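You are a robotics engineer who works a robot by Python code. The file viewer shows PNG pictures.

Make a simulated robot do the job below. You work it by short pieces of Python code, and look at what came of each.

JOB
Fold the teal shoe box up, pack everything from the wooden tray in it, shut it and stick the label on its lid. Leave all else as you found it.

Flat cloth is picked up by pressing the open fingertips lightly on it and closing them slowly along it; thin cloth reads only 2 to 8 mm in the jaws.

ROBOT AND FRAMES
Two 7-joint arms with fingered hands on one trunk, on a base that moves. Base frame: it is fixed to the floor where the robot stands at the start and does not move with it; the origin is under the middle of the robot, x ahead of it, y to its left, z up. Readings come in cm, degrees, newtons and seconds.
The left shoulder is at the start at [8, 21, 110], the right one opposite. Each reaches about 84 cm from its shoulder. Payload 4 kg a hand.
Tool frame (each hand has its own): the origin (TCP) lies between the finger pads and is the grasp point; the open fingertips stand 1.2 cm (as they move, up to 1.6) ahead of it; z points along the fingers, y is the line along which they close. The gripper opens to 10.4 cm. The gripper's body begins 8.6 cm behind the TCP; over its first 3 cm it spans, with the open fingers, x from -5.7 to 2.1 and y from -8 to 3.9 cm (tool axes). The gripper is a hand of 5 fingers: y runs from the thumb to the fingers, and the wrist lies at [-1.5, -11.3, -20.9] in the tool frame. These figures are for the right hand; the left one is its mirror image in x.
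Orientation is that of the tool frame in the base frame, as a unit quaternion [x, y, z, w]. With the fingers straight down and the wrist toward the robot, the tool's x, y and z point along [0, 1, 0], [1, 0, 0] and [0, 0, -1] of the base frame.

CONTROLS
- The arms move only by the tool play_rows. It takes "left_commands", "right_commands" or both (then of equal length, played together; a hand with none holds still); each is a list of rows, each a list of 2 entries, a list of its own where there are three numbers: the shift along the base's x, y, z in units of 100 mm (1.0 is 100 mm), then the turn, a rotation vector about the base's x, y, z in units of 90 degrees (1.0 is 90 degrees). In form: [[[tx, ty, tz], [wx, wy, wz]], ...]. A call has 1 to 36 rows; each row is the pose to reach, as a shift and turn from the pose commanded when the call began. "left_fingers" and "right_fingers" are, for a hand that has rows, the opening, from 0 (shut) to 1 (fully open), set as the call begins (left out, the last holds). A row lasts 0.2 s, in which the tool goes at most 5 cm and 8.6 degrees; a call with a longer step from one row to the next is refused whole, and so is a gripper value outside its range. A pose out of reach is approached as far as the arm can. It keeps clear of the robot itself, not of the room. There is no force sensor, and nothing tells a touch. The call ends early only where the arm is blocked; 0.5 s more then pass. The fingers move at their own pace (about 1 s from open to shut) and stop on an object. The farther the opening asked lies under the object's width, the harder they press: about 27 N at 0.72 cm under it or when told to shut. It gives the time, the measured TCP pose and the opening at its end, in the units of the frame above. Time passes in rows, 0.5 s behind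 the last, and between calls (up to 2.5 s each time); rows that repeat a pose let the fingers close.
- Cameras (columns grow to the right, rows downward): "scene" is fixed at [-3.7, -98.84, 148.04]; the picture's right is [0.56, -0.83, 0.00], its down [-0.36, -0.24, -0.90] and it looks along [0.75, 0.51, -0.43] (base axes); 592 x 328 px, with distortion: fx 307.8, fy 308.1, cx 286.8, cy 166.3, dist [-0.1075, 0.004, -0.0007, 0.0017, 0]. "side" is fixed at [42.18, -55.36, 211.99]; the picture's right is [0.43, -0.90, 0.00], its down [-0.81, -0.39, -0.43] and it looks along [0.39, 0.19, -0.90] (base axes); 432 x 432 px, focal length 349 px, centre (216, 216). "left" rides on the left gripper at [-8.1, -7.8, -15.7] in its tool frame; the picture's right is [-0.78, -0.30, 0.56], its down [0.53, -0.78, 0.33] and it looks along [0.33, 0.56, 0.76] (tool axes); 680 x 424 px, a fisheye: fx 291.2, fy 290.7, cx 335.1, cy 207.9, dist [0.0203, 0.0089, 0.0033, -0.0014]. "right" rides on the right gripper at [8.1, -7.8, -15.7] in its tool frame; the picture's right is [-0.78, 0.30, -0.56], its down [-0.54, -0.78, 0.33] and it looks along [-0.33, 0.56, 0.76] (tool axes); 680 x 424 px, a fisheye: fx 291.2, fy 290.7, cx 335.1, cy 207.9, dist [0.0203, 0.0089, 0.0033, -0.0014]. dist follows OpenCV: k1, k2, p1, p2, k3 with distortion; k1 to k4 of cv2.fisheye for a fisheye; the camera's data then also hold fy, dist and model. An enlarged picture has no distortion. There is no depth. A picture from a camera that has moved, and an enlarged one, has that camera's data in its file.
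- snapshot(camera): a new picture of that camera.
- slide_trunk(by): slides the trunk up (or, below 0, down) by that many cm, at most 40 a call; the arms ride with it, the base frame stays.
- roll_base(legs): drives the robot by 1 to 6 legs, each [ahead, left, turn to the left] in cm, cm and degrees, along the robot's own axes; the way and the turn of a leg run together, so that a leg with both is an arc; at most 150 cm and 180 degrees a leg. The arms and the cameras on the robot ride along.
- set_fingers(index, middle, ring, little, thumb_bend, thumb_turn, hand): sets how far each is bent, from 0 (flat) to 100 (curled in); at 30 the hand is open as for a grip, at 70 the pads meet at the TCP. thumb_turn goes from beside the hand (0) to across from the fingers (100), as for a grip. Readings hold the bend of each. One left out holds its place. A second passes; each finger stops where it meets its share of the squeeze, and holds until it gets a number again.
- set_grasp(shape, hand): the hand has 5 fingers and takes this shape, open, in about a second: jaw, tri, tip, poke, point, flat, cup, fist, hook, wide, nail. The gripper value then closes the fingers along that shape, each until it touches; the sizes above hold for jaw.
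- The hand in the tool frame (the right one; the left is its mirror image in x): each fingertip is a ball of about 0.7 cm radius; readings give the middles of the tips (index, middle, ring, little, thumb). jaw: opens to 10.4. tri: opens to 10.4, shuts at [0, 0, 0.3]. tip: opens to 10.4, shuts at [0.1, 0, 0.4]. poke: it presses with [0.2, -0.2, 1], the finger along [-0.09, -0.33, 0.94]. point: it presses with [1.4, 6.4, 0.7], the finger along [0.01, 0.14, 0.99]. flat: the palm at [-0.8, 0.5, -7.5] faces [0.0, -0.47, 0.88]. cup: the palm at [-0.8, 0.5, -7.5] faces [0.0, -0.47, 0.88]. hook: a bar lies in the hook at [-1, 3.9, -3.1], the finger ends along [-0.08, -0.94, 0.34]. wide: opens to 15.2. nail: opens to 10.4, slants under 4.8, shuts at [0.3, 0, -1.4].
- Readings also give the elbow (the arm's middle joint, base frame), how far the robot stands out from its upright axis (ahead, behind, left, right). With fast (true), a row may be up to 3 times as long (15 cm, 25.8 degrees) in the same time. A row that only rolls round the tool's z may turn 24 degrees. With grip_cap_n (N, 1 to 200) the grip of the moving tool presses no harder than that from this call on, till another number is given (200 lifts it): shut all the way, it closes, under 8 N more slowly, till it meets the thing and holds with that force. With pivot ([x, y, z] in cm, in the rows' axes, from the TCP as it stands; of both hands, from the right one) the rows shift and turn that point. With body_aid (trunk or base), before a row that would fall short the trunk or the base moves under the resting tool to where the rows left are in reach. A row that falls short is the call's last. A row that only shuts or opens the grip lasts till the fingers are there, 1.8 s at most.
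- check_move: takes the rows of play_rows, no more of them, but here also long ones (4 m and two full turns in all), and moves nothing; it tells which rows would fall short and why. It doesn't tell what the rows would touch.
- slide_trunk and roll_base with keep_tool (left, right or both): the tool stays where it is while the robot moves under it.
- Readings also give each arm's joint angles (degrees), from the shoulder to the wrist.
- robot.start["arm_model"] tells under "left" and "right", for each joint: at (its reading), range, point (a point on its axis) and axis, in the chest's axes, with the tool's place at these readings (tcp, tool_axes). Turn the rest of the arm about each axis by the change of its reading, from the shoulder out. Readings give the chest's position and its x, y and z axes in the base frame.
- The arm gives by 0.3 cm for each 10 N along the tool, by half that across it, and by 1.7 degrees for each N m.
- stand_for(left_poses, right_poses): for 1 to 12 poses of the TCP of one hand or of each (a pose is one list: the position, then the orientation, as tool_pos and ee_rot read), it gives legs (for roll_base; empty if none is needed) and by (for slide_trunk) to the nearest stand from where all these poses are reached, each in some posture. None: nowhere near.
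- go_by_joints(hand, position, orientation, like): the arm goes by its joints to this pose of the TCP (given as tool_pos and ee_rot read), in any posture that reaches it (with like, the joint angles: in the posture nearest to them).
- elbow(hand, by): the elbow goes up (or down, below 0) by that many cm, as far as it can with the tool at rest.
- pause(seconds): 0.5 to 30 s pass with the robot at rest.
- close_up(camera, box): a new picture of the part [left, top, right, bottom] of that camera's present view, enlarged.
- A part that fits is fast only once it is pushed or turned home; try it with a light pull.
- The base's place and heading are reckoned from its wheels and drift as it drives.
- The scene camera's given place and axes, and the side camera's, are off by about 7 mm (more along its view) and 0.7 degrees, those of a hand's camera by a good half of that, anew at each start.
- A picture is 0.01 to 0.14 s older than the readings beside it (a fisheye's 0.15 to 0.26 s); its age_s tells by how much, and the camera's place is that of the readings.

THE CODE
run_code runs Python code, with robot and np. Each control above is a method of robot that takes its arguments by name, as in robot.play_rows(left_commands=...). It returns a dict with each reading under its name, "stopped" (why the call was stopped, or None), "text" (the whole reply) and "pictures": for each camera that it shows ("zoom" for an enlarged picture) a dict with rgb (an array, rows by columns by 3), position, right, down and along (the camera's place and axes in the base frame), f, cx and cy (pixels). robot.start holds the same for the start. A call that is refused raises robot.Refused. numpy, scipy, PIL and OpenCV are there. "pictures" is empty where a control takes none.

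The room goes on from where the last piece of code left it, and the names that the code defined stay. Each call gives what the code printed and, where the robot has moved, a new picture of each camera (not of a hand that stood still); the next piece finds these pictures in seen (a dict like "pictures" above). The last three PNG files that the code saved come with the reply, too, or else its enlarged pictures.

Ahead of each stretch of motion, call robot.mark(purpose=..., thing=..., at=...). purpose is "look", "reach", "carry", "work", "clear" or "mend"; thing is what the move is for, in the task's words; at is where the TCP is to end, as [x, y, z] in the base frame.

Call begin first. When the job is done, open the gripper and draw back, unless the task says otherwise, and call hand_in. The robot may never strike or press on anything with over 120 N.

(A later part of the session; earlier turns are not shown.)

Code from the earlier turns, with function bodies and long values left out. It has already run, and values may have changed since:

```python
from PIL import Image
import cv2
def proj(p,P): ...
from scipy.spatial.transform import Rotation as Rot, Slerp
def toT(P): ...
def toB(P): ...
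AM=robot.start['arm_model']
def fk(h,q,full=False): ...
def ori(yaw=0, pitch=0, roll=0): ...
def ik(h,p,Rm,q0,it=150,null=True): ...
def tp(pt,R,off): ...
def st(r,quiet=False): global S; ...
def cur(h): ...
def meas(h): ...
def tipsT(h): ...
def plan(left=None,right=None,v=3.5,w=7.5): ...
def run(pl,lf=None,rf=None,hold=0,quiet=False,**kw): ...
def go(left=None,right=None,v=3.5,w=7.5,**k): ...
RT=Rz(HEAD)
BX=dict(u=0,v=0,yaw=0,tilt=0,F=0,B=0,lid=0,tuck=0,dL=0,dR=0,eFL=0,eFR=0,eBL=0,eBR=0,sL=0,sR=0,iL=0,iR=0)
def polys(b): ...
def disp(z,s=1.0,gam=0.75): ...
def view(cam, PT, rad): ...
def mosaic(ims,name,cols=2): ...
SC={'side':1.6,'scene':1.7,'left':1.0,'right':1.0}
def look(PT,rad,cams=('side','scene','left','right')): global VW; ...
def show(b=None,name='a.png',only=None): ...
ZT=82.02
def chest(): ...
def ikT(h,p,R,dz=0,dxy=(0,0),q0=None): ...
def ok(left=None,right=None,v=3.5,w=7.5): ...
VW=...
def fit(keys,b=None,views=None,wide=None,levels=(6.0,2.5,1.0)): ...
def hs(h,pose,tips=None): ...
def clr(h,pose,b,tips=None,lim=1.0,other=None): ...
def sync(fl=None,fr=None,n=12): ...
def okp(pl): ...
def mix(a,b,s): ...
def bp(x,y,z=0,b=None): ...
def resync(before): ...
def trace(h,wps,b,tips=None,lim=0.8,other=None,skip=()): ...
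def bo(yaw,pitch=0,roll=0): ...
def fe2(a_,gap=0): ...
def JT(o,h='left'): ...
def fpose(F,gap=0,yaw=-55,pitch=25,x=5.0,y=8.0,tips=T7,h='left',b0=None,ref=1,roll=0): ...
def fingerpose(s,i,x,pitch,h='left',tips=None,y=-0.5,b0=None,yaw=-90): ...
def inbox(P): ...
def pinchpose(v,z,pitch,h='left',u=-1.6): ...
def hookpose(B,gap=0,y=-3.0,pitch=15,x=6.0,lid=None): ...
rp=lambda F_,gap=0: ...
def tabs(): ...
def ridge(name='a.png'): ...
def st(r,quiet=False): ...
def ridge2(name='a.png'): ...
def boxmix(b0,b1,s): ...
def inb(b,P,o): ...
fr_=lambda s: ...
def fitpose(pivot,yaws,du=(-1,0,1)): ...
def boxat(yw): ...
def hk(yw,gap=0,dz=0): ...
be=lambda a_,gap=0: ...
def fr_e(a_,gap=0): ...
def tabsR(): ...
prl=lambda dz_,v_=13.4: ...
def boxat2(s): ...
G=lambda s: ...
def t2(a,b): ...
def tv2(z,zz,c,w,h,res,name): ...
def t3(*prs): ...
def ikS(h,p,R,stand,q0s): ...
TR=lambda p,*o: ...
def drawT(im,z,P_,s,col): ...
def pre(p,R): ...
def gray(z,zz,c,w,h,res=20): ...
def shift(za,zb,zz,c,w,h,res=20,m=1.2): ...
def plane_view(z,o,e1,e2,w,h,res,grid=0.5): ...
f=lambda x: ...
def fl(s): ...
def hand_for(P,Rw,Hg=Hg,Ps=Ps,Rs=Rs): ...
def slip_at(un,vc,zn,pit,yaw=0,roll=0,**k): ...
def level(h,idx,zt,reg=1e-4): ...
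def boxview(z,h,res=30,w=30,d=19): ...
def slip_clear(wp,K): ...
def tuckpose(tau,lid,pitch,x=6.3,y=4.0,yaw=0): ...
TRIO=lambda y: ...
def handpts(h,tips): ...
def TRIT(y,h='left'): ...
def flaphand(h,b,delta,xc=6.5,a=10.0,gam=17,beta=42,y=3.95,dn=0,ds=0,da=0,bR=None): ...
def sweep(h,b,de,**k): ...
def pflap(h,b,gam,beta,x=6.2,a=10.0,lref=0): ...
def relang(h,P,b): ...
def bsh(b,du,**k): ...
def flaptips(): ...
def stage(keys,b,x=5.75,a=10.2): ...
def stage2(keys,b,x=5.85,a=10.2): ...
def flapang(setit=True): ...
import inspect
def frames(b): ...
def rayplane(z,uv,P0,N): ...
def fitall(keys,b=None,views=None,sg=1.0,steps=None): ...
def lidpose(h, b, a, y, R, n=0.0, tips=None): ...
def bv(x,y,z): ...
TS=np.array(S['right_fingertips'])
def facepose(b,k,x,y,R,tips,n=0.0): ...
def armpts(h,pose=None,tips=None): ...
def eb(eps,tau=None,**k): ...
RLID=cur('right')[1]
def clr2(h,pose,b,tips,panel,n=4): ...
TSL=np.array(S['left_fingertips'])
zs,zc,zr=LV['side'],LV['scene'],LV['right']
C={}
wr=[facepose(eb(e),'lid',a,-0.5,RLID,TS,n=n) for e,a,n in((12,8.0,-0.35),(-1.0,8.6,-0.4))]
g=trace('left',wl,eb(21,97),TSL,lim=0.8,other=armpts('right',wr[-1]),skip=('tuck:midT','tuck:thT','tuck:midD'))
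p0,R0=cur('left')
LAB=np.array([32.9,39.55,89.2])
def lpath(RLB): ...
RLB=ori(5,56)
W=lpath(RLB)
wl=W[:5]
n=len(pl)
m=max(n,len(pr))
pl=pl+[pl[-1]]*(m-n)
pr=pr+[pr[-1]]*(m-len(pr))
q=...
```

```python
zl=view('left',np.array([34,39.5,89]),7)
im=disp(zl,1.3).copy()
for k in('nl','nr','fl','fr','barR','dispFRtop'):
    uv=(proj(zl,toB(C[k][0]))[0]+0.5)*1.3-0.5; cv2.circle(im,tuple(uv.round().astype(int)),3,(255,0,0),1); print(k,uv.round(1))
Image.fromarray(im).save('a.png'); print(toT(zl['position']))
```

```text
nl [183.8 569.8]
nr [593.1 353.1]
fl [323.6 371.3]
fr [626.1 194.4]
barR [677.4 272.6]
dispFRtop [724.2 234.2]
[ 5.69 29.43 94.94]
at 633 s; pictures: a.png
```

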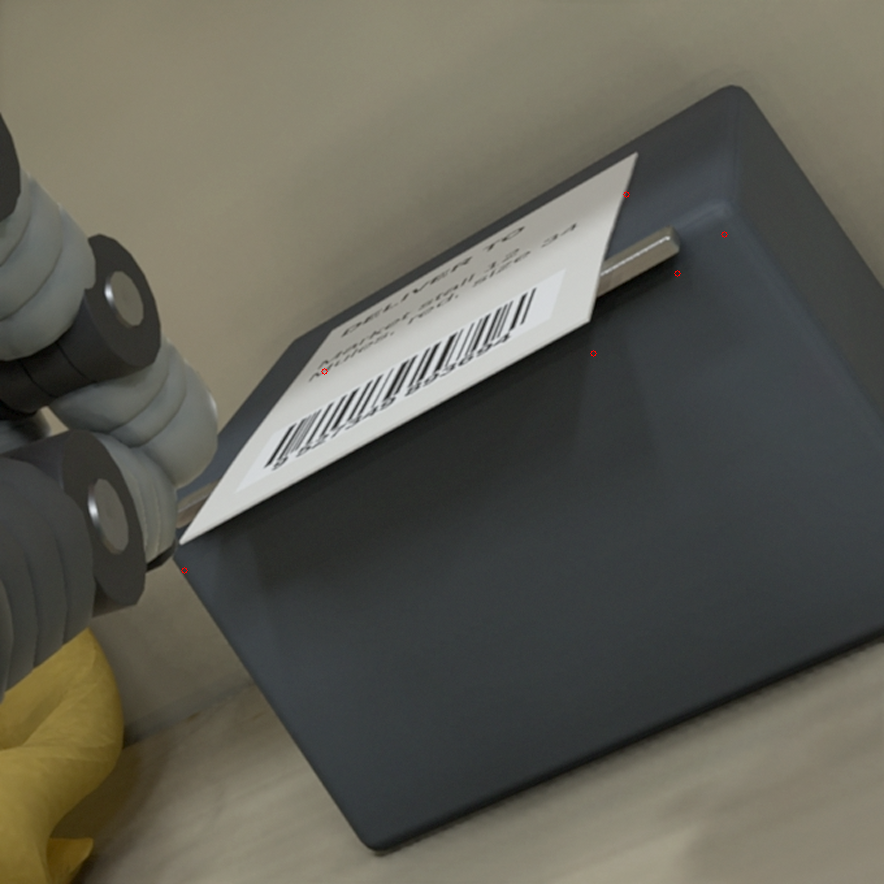

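```python
nl=t3((zs,(107,372),1.6),(zc,(926-695,246),1.7),(zl,(180,543),1.3)); nr=t3((zs,(314,570),1.6),(zc,(1129-695,367),1.7),(zl,(590,320),1.3)); print(nl,nr)
mid=(nl[0]+nr[0])/2; LAB=mid+[1.3,0,0.1]; print(LAB)
RLB=ori(2,58)
wl=[tp(LAB+[-4.5,0,0.2],RLB,[0,0,0.33]),tp(LAB,RLB,[0,0,0.33])]
for p in wl:
    N,P,r=hs('left',p,TRIT(2.4,'left')); i=(P[:,2]-r).argmin(); print(N[i],P[i].round(1),(P[i,2]-r[i]).round(1), 'max u',[(N[j],(P[j,0]+r[j]).round(1),P[j,2].round(1)) for j in np.argsort(-(P[:,0]+r))[:3]])
robot.mark(purpose='reach',thing='label',at=toB(wl[-1][0]).round(1).tolist())
if ok(wl):
    go(wl,None,v=1.2,w=3,lf=0.3)
    print(tipsT('left').round(2))
    V2={c:view(c,LAB+[1,0,0],5.5) for c in('side','scene','left','right')}
    mosaic([disp(V2[c],SC[c]) for c in V2],'a.png')
```

```text
(array([31.47, 43.17, 89.5 ]), [0.03, 0.05, 0.04]) (array([31.53, 35.55, 89.44]), [0.05, 0.07, 0.05])
[32.8  39.36 89.57]
wrist [ 4.2 40.  91.4] 85.1 max u [('indT', np.float64(30.4), np.float64(91.7)), ('midT', np.float64(30.3), np.float64(91.8)), ('midD', np.float64(30.1), np.float64(92.9))]
wrist [ 8.7 40.  91.2] 84.9 max u [('indT', np.float64(34.9), np.float64(91.5)), ('midT', np.float64(34.8), np.float64(91.6)), ('midD', np.float64(34.6), np.float64(92.7))]
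t 635.4
  left [32.46 39.24 89.89] err [-0.06 -0.11  0.15] [ 0.2 -0.2 -0.1] open 3.01 bend [ 58  58  95  96  59 100] q [  35   72 -116   36  -59  -37  161] elb [-17.  46. 106.]
  right [-2.63  2.19 91.66] err [0.27 0.05 0.46] [ 0.1 -0.3 -0.1] open 0.0 bend [ 71  72 100 100  76 100] q [ -19   35   15   98   29 -100  -42] elb [-32.  -6.  89.]
[[34.15 38.5  91.66]
 [33.98 40.11 91.64]
 [27.4  41.52 92.22]
 [26.69 42.67 92.38]
 [31.45 39.26 87.67]]
at 635 s; pictures: scene, left, side, a.png
```

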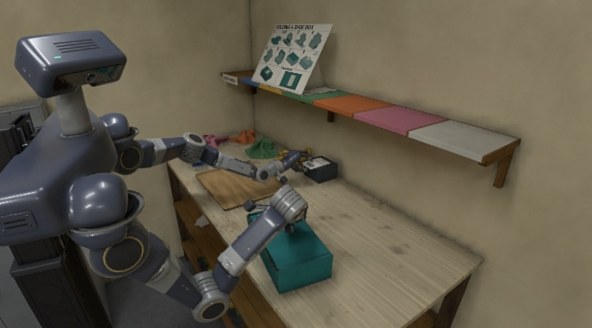

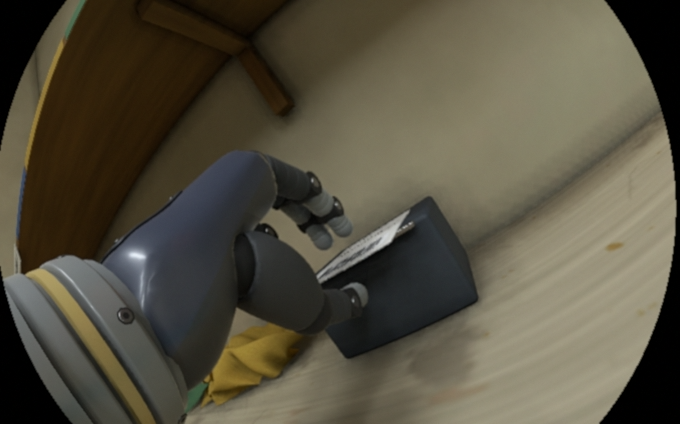

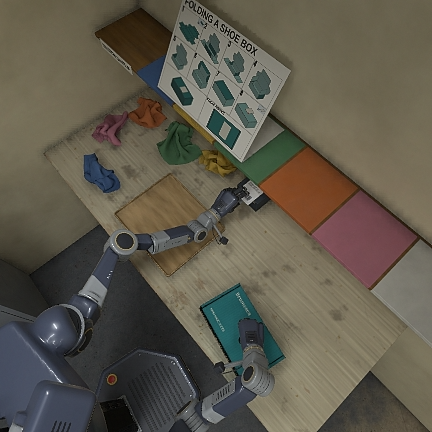

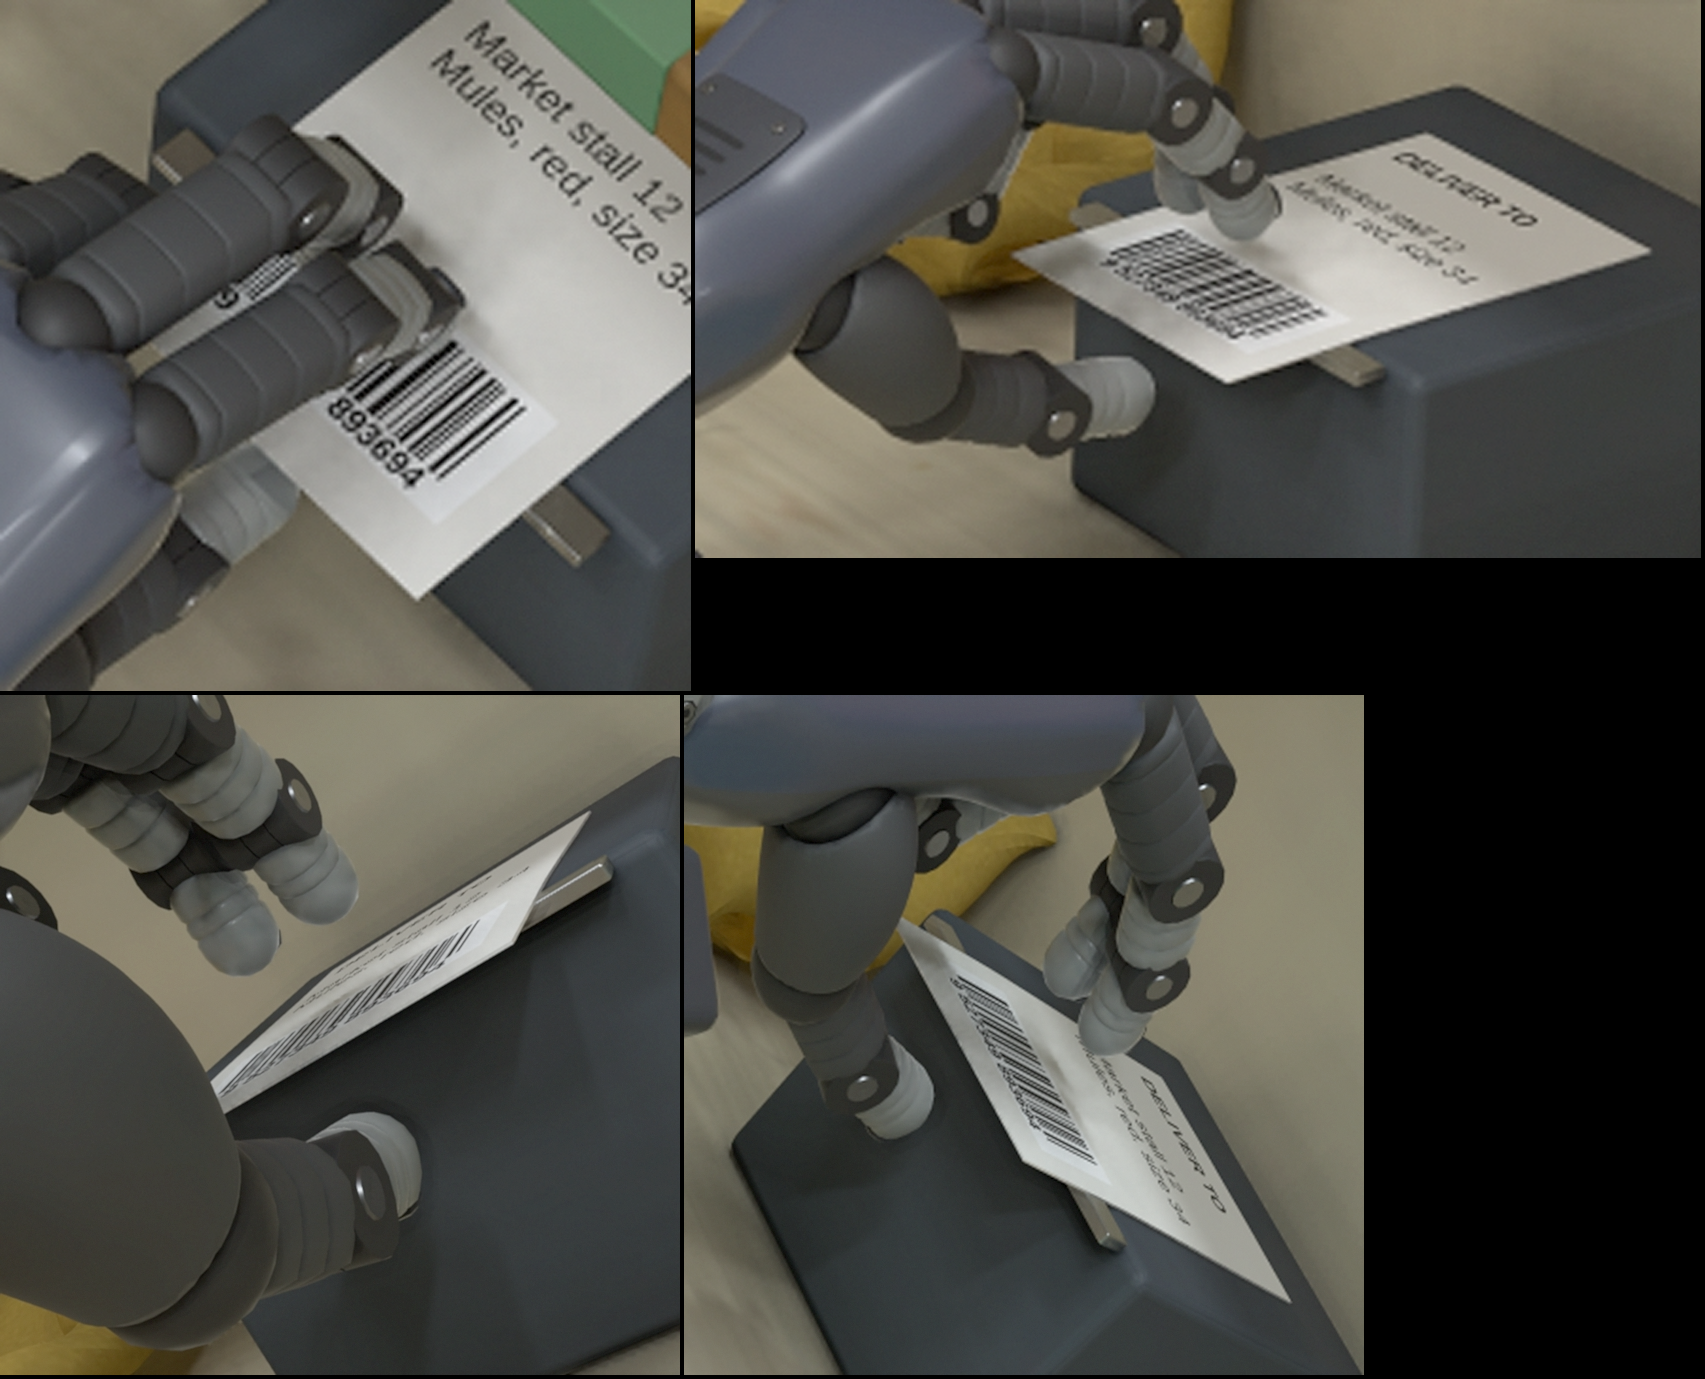

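```python
p0,R0=cur('left'); pg=(p0+[0.35,0.05,-0.05],R0)
robot.mark(purpose='reach',thing='label',at=toB(pg[0]).round(1).tolist())
run({'left':[pg]},lf=0.0,hold=4,grip_cap_n=12)
print(tipsT('left').round(2)); print(np.round(S['left_fingertips'],2))
V2={c:view(c,LAB+[2,0,0],6.5) for c in('side','scene','left','right')}
mosaic([disp(V2[c],SC[c]) for c in V2],'a.png')
```

```text
t 636.9
  left [32.93 39.35 89.9 ] err [ 0.06 -0.05  0.21] [ 0.2 -0.4  0. ] open 0.0 bend [ 68  70  96  97  70 100] q [  34   72 -116   34  -60  -36  163] elb [-17.  46. 106.]
  right [-2.65  2.2  91.66] err [0.26 0.05 0.46] [ 0.1 -0.3 -0.1] open 0.0 bend [ 71  72 100 100  76 100] q [ -19   35   15   98   29 -100  -42] elb [-32.  -6.  89.]
[[33.83 38.52 90.18]
 [33.66 40.26 90.34]
 [27.7  41.7  92.2 ]
 [26.95 42.67 92.48]
 [32.9  39.37 89.19]]
[[-0.86  0.69  0.59]
 [ 0.89  0.77  0.42]
 [ 2.54 -0.75 -5.59]
 [ 3.54 -0.89 -6.34]
 [ 0.02 -0.62  0.34]]
at 637 s; pictures: scene, left, side, a.png
```

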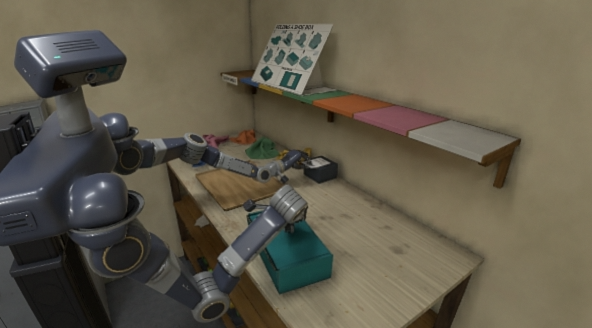

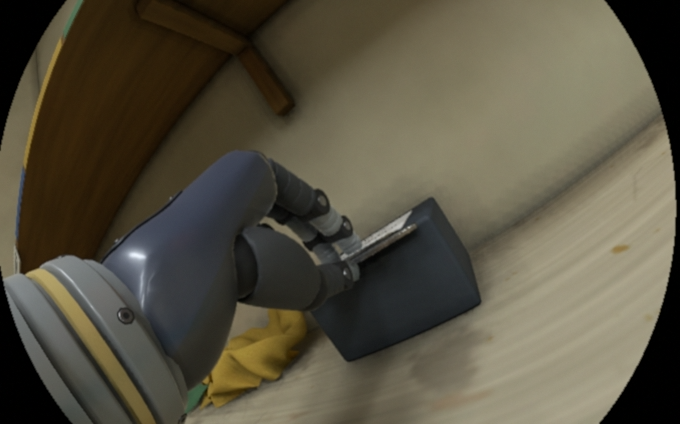

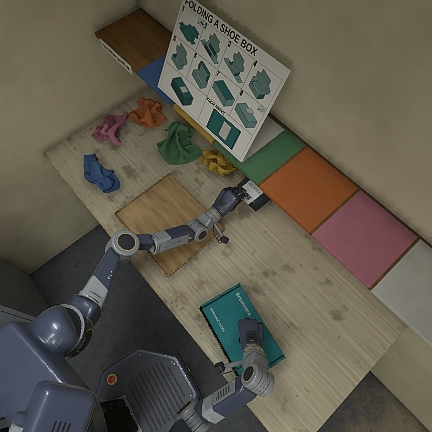

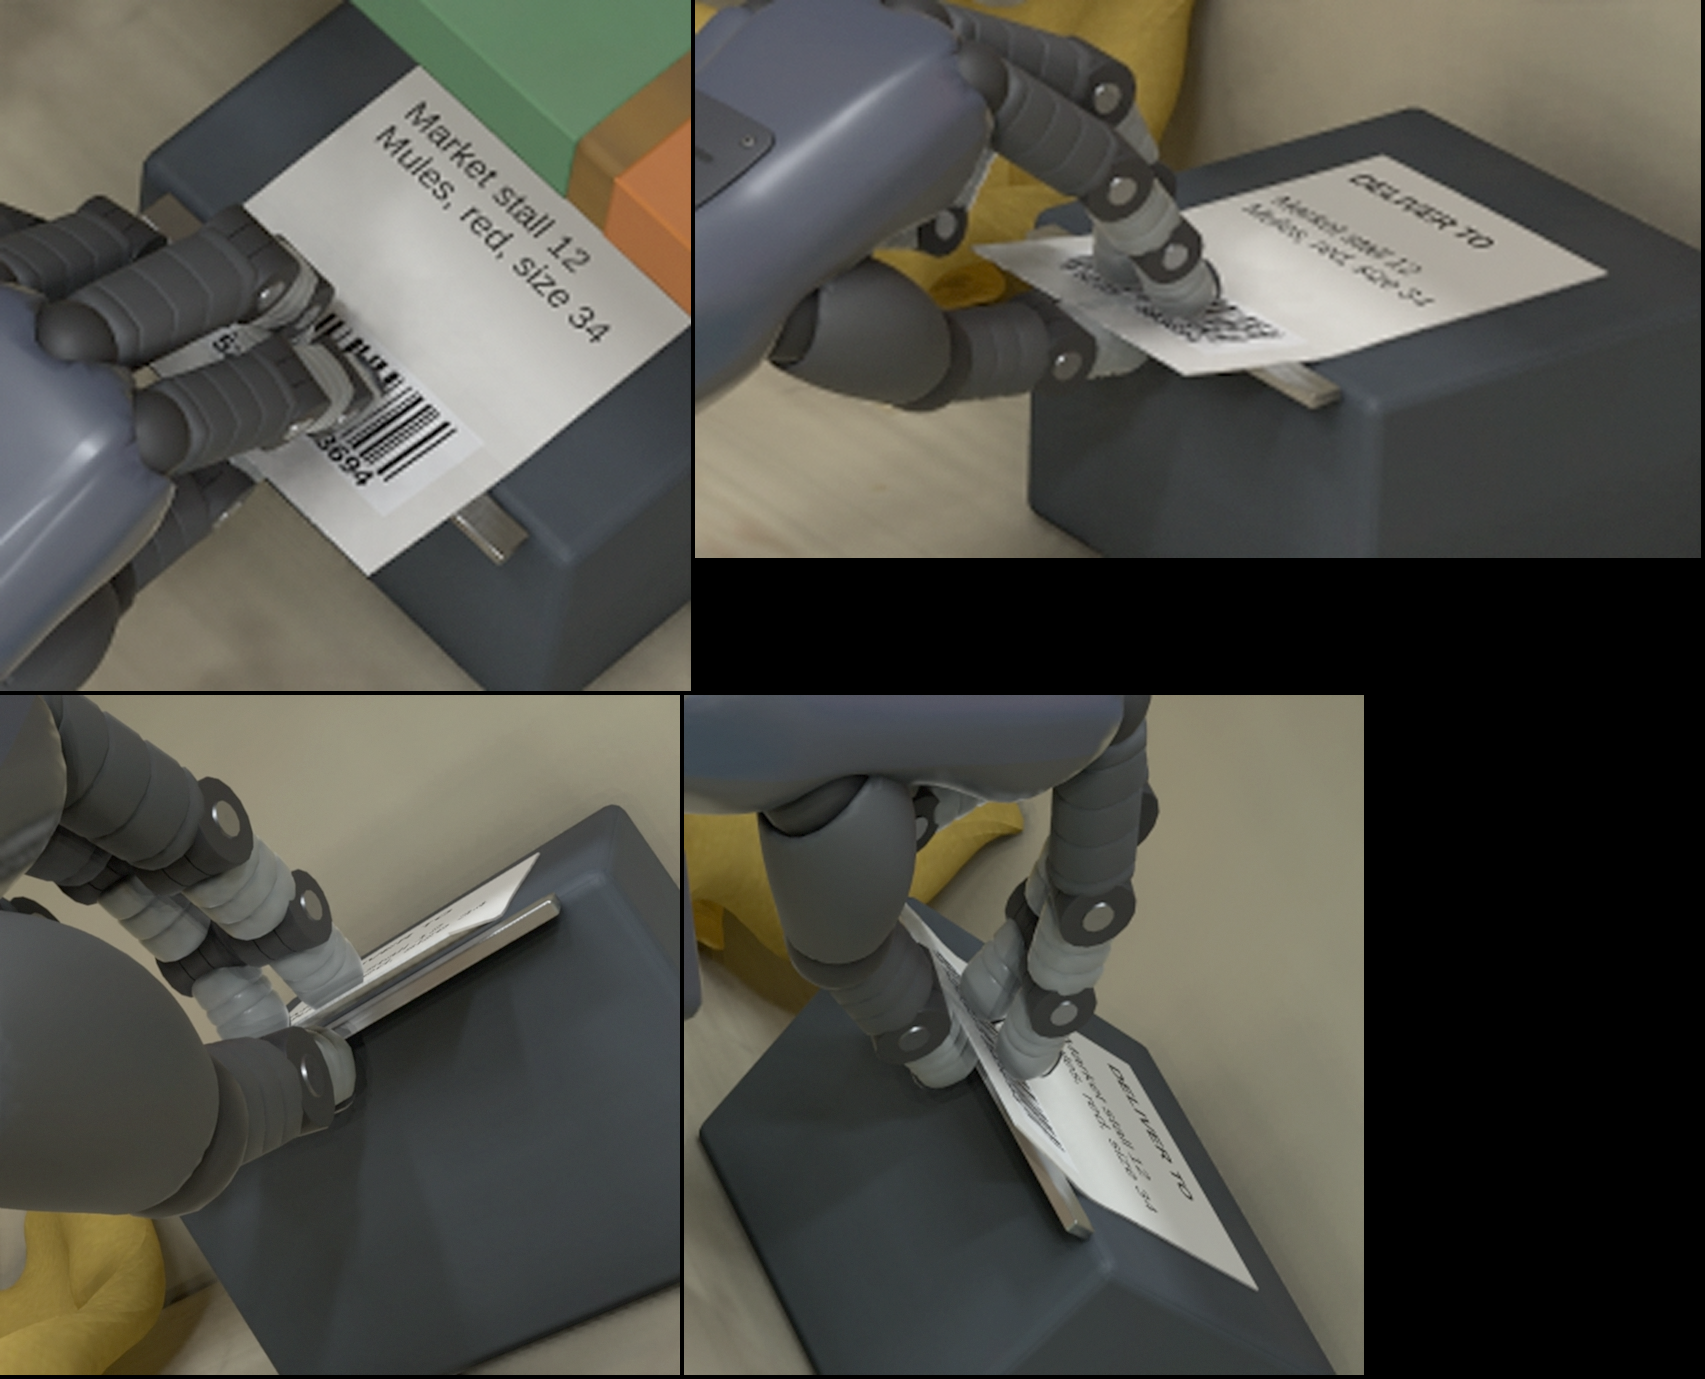

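```python
p0,R0=cur('left')
wl=[(p0+[0.0,0,1.6],ori(2,60)),(p0+[-0.8,0,4.0],ori(2,63)),(p0+[-3.0,0,6.5],ori(2,67))]
robot.mark(purpose='carry',thing='label',at=toB(wl[-1][0]).round(1).tolist())
if ok(wl):
    go(wl,None,v=0.7,w=3)
    print(np.round(S['left_fingertips'],2))
    V2={c:view(c,cur('left')[0]+[4,0,-2.5],9) for c in('side','scene','left','right')}
    mosaic([disp(V2[c],SC[c]) for c in V2],'a.png')
```

```text
t 639.8
  left [29.81 39.36 96.28] err [-0.06 -0.04  0.09] [ 0.1 -0.2  0.1] open 0.0 bend [ 70  70 100 100  70 100] q [  43   76 -116   51  -58  -47  155] elb [-18.  50. 109.]
  right [-2.65  2.21 91.66] err [0.25 0.06 0.46] [ 0.1 -0.3 -0.1] open 0.0 bend [ 71  72 100 100  76 100] q [ -19   35   15   98   29 -100  -42] elb [-32.  -6.  89.]
[[-0.79  0.49  0.36]
 [ 0.81  0.76  0.28]
 [ 2.48 -0.37 -6.62]
 [ 3.7  -0.62 -7.01]
 [ 0.01 -0.43  0.21]]
at 640 s; pictures: scene, left, side, a.png
```

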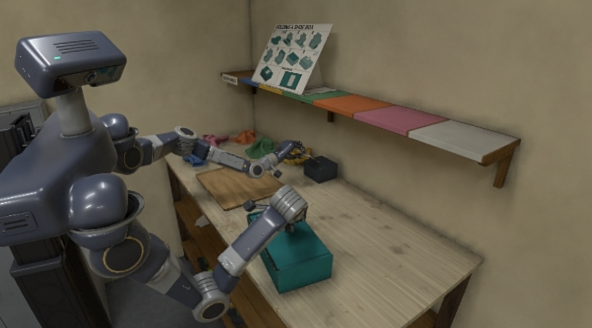

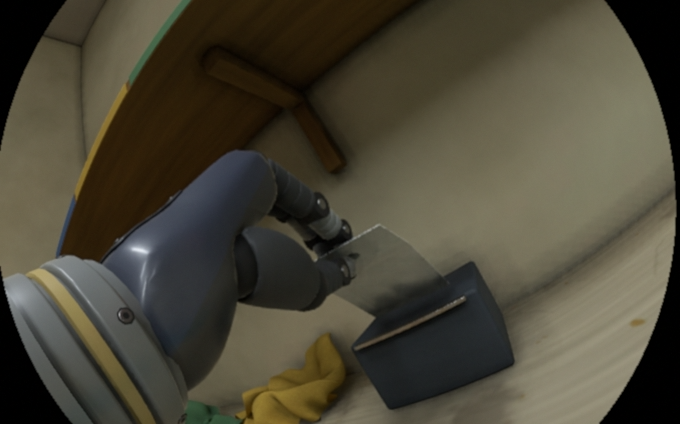

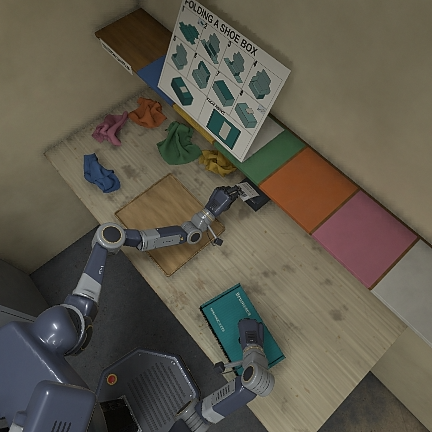

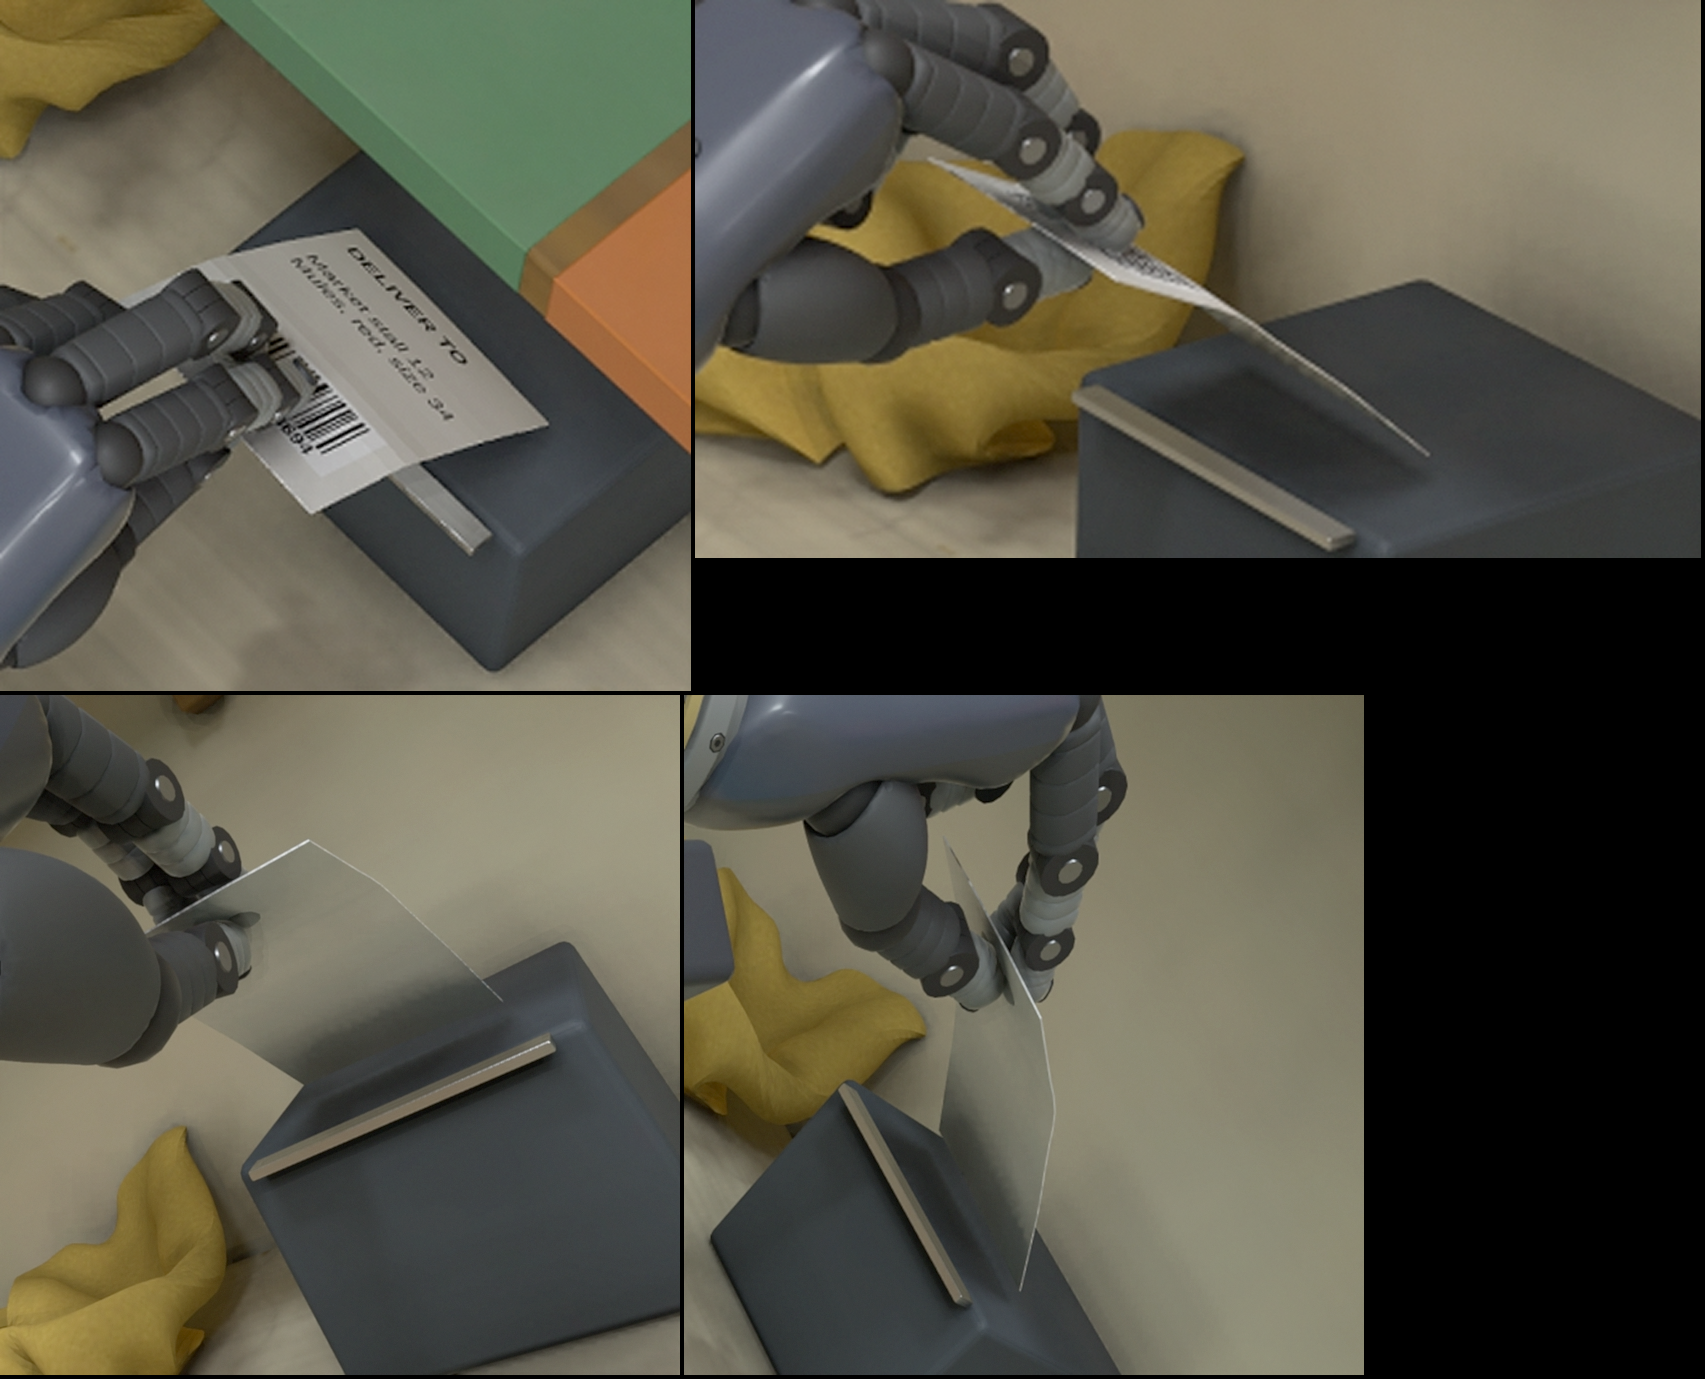

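```python
zs,zc,zl,zr=[V2[c] for c in('side','scene','left','right')]
LC={}
LC['nr']=t3((zs,(313,514),1.6),(zc,(423,279),1.7),(zl,(309,146),1.0))
LC['fr']=t3((zs,(549,425),1.6),(zc,(734,456),1.7),(zl,(502,305),1.0))
LC['fl']=t3((zs,(356,230),1.6),(zl,(304,390),1.0))
LC['nl']=t3((zc,(232,158),1.7),(zr,(261,145),1.0))
LC['j1r']=t3((zl,(381,190),1.0),(zr,(371,415),1.0))
LC['nr2']=t3((zl,(309,146),1.0),(zr,(357,323),1.0))
LC['fr2']=t3((zl,(502,305),1.0),(zr,(336,595),1.0))
p,R=meas('left')
for k,v in LC.items(): print(k,v,R.inv().apply(v[0]-p).round(2))
print(np.linalg.norm(LC['nr'][0]-LC['fr'][0]),np.linalg.norm(LC['fl'][0]-LC['fr'][0]))
```

```text
nr (array([28.5 , 35.51, 96.81]), [0.04, 0.04, 0.03]) [-3.8  -0.07 -1.55]
fr (array([37.74, 35.5 , 90.14]), [0.06, 0.04, 0.06]) [-4.16 -2.64  9.55]
fl (array([37.99, 43.16, 90.36]), [0.04, 0.04]) [ 3.49 -2.24  9.96]
nl (array([28.74, 42.98, 96.98]), [0.16, 0.16]) [ 3.66  0.28 -1.13]
j1r (array([31.8 , 35.37, 95.11]), [0.08, 0.08]) [-4.06 -0.36  2.15]
nr2 (array([28.44, 35.42, 96.74]), [0.09, 0.09]) [-3.89 -0.16 -1.58]
fr2 (array([37.51, 35.38, 90.1 ]), [0.09, 0.09]) [-4.27 -2.77  9.35]
11.395902772488016 7.6672354861449215
at 640 s; pictures: none, as the robot has not moved
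```

```python
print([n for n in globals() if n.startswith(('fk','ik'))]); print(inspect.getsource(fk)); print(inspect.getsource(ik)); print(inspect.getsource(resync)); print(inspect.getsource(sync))
look(np.array([BX['u'],BX['v'],88]),20,cams=('side','scene','right'))
im=tv2(VW['side'],90.7,(BX['u'],BX['v']),36,26,30,None)
def px(P,c=(BX['u'],BX['v']),res=30,W_=im.shape[1],H_=im.shape[0]): return (int(W_/2-(P[1]-c[1])*res),int(H_/2-(P[0]-c[0])*res))
for k in('lid','rL','rR'):
    Q=polys(BX)[k]
    for i in range(len(Q)): cv2.line(im,px(Q[i]),px(Q[(i+1)%len(Q)]),(255,255,0),1)
Image.fromarray(im).save('a.png'); print(BX)
```

```text
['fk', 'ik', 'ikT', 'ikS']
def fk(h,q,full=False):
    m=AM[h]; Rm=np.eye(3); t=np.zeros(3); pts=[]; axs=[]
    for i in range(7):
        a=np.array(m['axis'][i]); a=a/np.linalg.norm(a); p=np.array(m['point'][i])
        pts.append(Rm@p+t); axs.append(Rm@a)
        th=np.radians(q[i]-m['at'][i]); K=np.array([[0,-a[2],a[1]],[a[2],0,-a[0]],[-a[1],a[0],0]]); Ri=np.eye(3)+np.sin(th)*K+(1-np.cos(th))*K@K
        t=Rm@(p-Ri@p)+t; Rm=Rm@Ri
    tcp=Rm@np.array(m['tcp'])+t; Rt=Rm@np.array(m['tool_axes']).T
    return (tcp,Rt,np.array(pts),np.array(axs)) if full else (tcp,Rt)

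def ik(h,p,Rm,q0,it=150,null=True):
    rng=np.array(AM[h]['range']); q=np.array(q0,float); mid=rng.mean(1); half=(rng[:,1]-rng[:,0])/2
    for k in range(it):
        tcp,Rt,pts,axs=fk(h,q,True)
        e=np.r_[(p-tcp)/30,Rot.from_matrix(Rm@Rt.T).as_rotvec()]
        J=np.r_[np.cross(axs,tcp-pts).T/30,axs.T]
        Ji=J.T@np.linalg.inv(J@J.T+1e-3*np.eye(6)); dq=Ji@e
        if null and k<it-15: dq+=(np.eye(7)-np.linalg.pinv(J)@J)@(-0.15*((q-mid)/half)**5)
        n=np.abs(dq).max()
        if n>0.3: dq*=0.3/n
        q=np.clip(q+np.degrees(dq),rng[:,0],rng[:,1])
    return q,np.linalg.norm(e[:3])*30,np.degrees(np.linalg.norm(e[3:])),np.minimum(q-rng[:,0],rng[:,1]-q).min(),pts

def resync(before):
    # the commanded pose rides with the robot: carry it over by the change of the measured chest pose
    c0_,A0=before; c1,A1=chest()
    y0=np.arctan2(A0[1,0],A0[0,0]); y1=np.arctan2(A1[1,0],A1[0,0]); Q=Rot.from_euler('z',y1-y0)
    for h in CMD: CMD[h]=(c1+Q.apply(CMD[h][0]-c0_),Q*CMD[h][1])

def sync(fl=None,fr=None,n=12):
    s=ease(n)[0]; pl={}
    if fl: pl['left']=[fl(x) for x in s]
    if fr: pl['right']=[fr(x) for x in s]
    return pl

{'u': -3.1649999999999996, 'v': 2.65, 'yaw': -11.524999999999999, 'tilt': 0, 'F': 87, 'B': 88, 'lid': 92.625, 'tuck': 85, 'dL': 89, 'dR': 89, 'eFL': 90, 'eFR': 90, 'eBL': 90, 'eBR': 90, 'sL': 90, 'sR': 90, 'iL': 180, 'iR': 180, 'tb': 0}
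at 640 s; pictures: a.png
```

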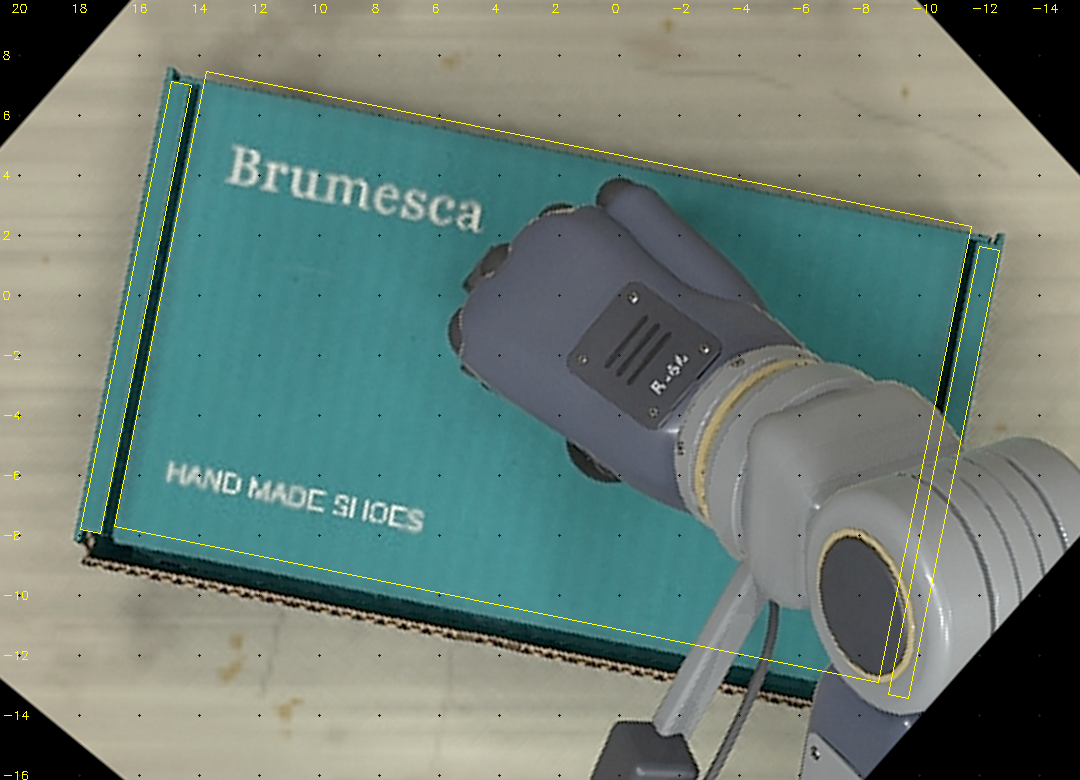

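```python
BX.update(B=90,lid=90.4,F=85.5,u=-3.2)
ZL=90.68  # top of the shut lid
def fkT(h,q):
    c,A=chest(); tcp,Rt,pts,ax=fk(h,q,True); return toT(A@tcp+c),RT.inv()*Rot.from_matrix(A@Rt),toT(pts@A.T+c)
def ikfix(h,p,R,q0):
    c,A=chest(); q,e1,e2,mg,pts=ik(h,A.T@(toB(np.array(p))-c),A.T@(RT*R).as_matrix(),q0,null=False); return q,e1,mg,toT(pts@A.T+c)
print('shoulder',fkT('right',S['right_joint angles'])[2][1].round(1), AM['right']['range'])
RPR=bo(65,8)
up=(cur('right')[0]+bv(0.5,-2.5,6.0),cur('right')[1])
qa=ikfix('right',*up,S['right_joint angles'])[0]; print(qa.round())
hov=(bp(4.0,-9.5,15.5),RPR)
for q0 in([10,55,-25,92,55,-88,-30],[22,66,-45,88,70,-78,-24],[30,74,-62,82,83,-69,-18]):
    qb,e,mg,pts=ikfix('right',*hov,q0); print(qb.round(),round(e,2),round(mg),pts[3].round())
    print('   ',[inbox(fkT('right',qa+(qb-qa)*s)[0]).round(1).tolist() for s in np.linspace(0,1,7)])
    for x in(3.8,0,-3.8):
        pr_=facepose(BX,'lid',7.9-x,-2,RPR,TS); q,e,mg,pts=ikfix('right',*pr_,qb); print('      press',x,q.round(),pts[3].round(),pts[5].round())
RLY=bo(3.7,58,-1.0); pf=(bp(-3.9,-2,10.9),RLY); N,P,r=hs('left',pf,S['left_fingertips']); print('cam',P[[i for i,n in enumerate(N) if n=='cam'][-1]].round(1),'wrist',P[N.index('wrist')].round(1)); print(clr('left',pf,BX,lim=2)); print(ikT('left',*pf)[:3])
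```

```text
shoulder [-47.4  -9.5 114.9] [[-107.0, 107.0], [-66.0, 124.0], [-147.0, 147.0], [2.0, 147.0], [-164.0, 164.0], [-115.0, 115.0], [-172.0, 172.0]]
[ -15.   44.   16.   98.   30. -110.  -40.]
[  22.   51.  -23.   88.   59. -100.  -35.] 0.0 15 [-29. -21.  95.]
    [[0.9, -2.9, 15.2], [1.9, -3.6, 16.1], [2.7, -4.4, 16.7], [3.3, -5.4, 16.9], [3.7, -6.5, 16.8], [3.9, -7.9, 16.3], [4.0, -9.5, 15.5]]
      press 3.8 [ 15.  44. -28.  87.  52. -89. -33.] [-30. -18.  92.] [ -7. -12. 111.]
      press 0 [ 17.  39. -29.  97.  50. -91. -29.] [-32. -18.  90.] [-11. -12. 111.]
      press -3.8 [ 18.  34. -30. 105.  49. -94. -27.] [-34. -17.  89.] [-15. -11. 111.]
[ 36.  59. -45.  88.  74. -87. -29.] 0.0 28 [-31. -28.  98.]
    [[0.9, -2.9, 15.2], [2.5, -3.0, 17.5], [3.6, -3.4, 19.0], [4.2, -4.2, 19.5], [4.5, -5.4, 19.0], [4.4, -7.1, 17.6], [4.0, -9.5, 15.5]]
      press 3.8 [ 29.  53. -52.  87.  65. -77. -25.] [-30. -25.  96.] [ -7. -12. 111.]
      press 0 [ 32.  49. -54.  97.  62. -79. -21.] [-32. -25.  94.] [-11. -12. 111.]
      press -3.8 [ 36.  44. -56. 105.  60. -82. -18.] [-34. -25.  93.] [-15. -11. 111.]
[ 44.  69. -62.  88.  86. -75. -27.] 0.0 40 [-32. -33. 103.]
    [[0.9, -2.9, 15.2], [3.1, -2.2, 19.3], [4.2, -1.9, 21.9], [4.6, -2.2, 22.7], [4.7, -3.4, 21.6], [4.5, -5.8, 19.1], [4.0, -9.5, 15.5]]
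      press 3.8 [ 36.  64. -69.  87.  77. -65. -21.] [-30. -30. 101.] [ -7. -12. 111.]
      press 0 [ 41.  62. -71.  97.  74. -66. -16.] [-32. -30. 100.] [-11. -12. 111.]
      press -3.8 [ 45.  59. -74. 105.  71. -67. -11.] [-34. -31.  99.] [-15. -11. 111.]
cam [-27.1  -4.4  94.7] wrist [-30.7   6.2  94.3]
F:thB 0.4o, lid:thD 0.6o, tuck:thD 0.6o
(array([  1.74,   5.94, -65.05, 102.14, -83.09, -64.54,  77.05]), np.float64(1.915255390092325e-14), np.float64(44.85936568778186))
at 640 s; pictures: none, as the robot has not moved
```

```python
cT=np.array([7.555,0.375,0.415]); cT/=np.linalg.norm(cT); ax=np.cross(cT,[1,0,0]); QL=Rot.from_rotvec(ax/np.linalg.norm(ax)*np.arcsin(np.linalg.norm(ax)))
PIN=np.array([-0.15,0.05,0.2])
def laypose(x,h,pitch,y=-2.0): 
    R=bo(0,pitch)*QL; return tp(bp(x,y,ZL-ZT+h),R,PIN)
p0,R0=cur('left'); pa=laypose(-2.2,8.0,68)
wl=[(p0+[-4,-1.5,3.0],R0),(np.array([10,26,102.5]),mix((p0,R0),pa,0.5)[1])]
print(ok(wl+[(bp(-1.5,7,20),pa[1]),pa]))
up=(cur('right')[0]+bv(0.3,-0.8,3.2),cur('right')[1])
pl=plan(wl,None,v=1.8,w=3)['left']; pr=plan(None,[up],v=1.2,w=3)['right']; pr=[cur('right')]*(len(pl)-len(pr))+pr; print(len(pl))
robot.mark(purpose='carry',thing='label',at=toB(wl[-1][0]).round(1).tolist())
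if okp({'left':pl,'right':pr}):
    run({'left':pl,'right':pr})
    qb=ikfix('right',*hov,[22,66,-45,88,70,-78,-24])[0]
    qa=np.array(S['right_joint angles']); print([inbox(fkT('right',qa+(qb-qa)*s)[0]).round(1).tolist() for s in np.linspace(0,1,7)])
    look(np.array([BX['u'],BX['v'],88]),20); show(None,'a.png')
```

```text
True
16
t 643.5
  left [ 10.07  25.82 102.8 ] err [ 0.07 -0.18  0.3 ] [-0.  -0.2  0. ] open 0.0 bend [ 69  70 100 100  70 100] q [  57   79 -116  109  -44  -72  118] elb [-23.  55. 110.]
  right [-2.81  1.46 94.55] err [-0.04  0.16  0.15] [-0.1 -0.2 -0.1] open 0.0 bend [ 71  72 100 100  76 100] q [ -17   40   15   98   29 -105  -40] elb [-30.  -7.  90.]
[[0.5, -1.1, 12.6], [2.2, -1.1, 15.5], [3.3, -1.7, 17.4], [4.0, -2.7, 18.4], [4.4, -4.3, 18.3], [4.4, -6.6, 17.3], [4.0, -9.5, 15.5]]
at 643 s; pictures: scene, right, left, side, a.png
```

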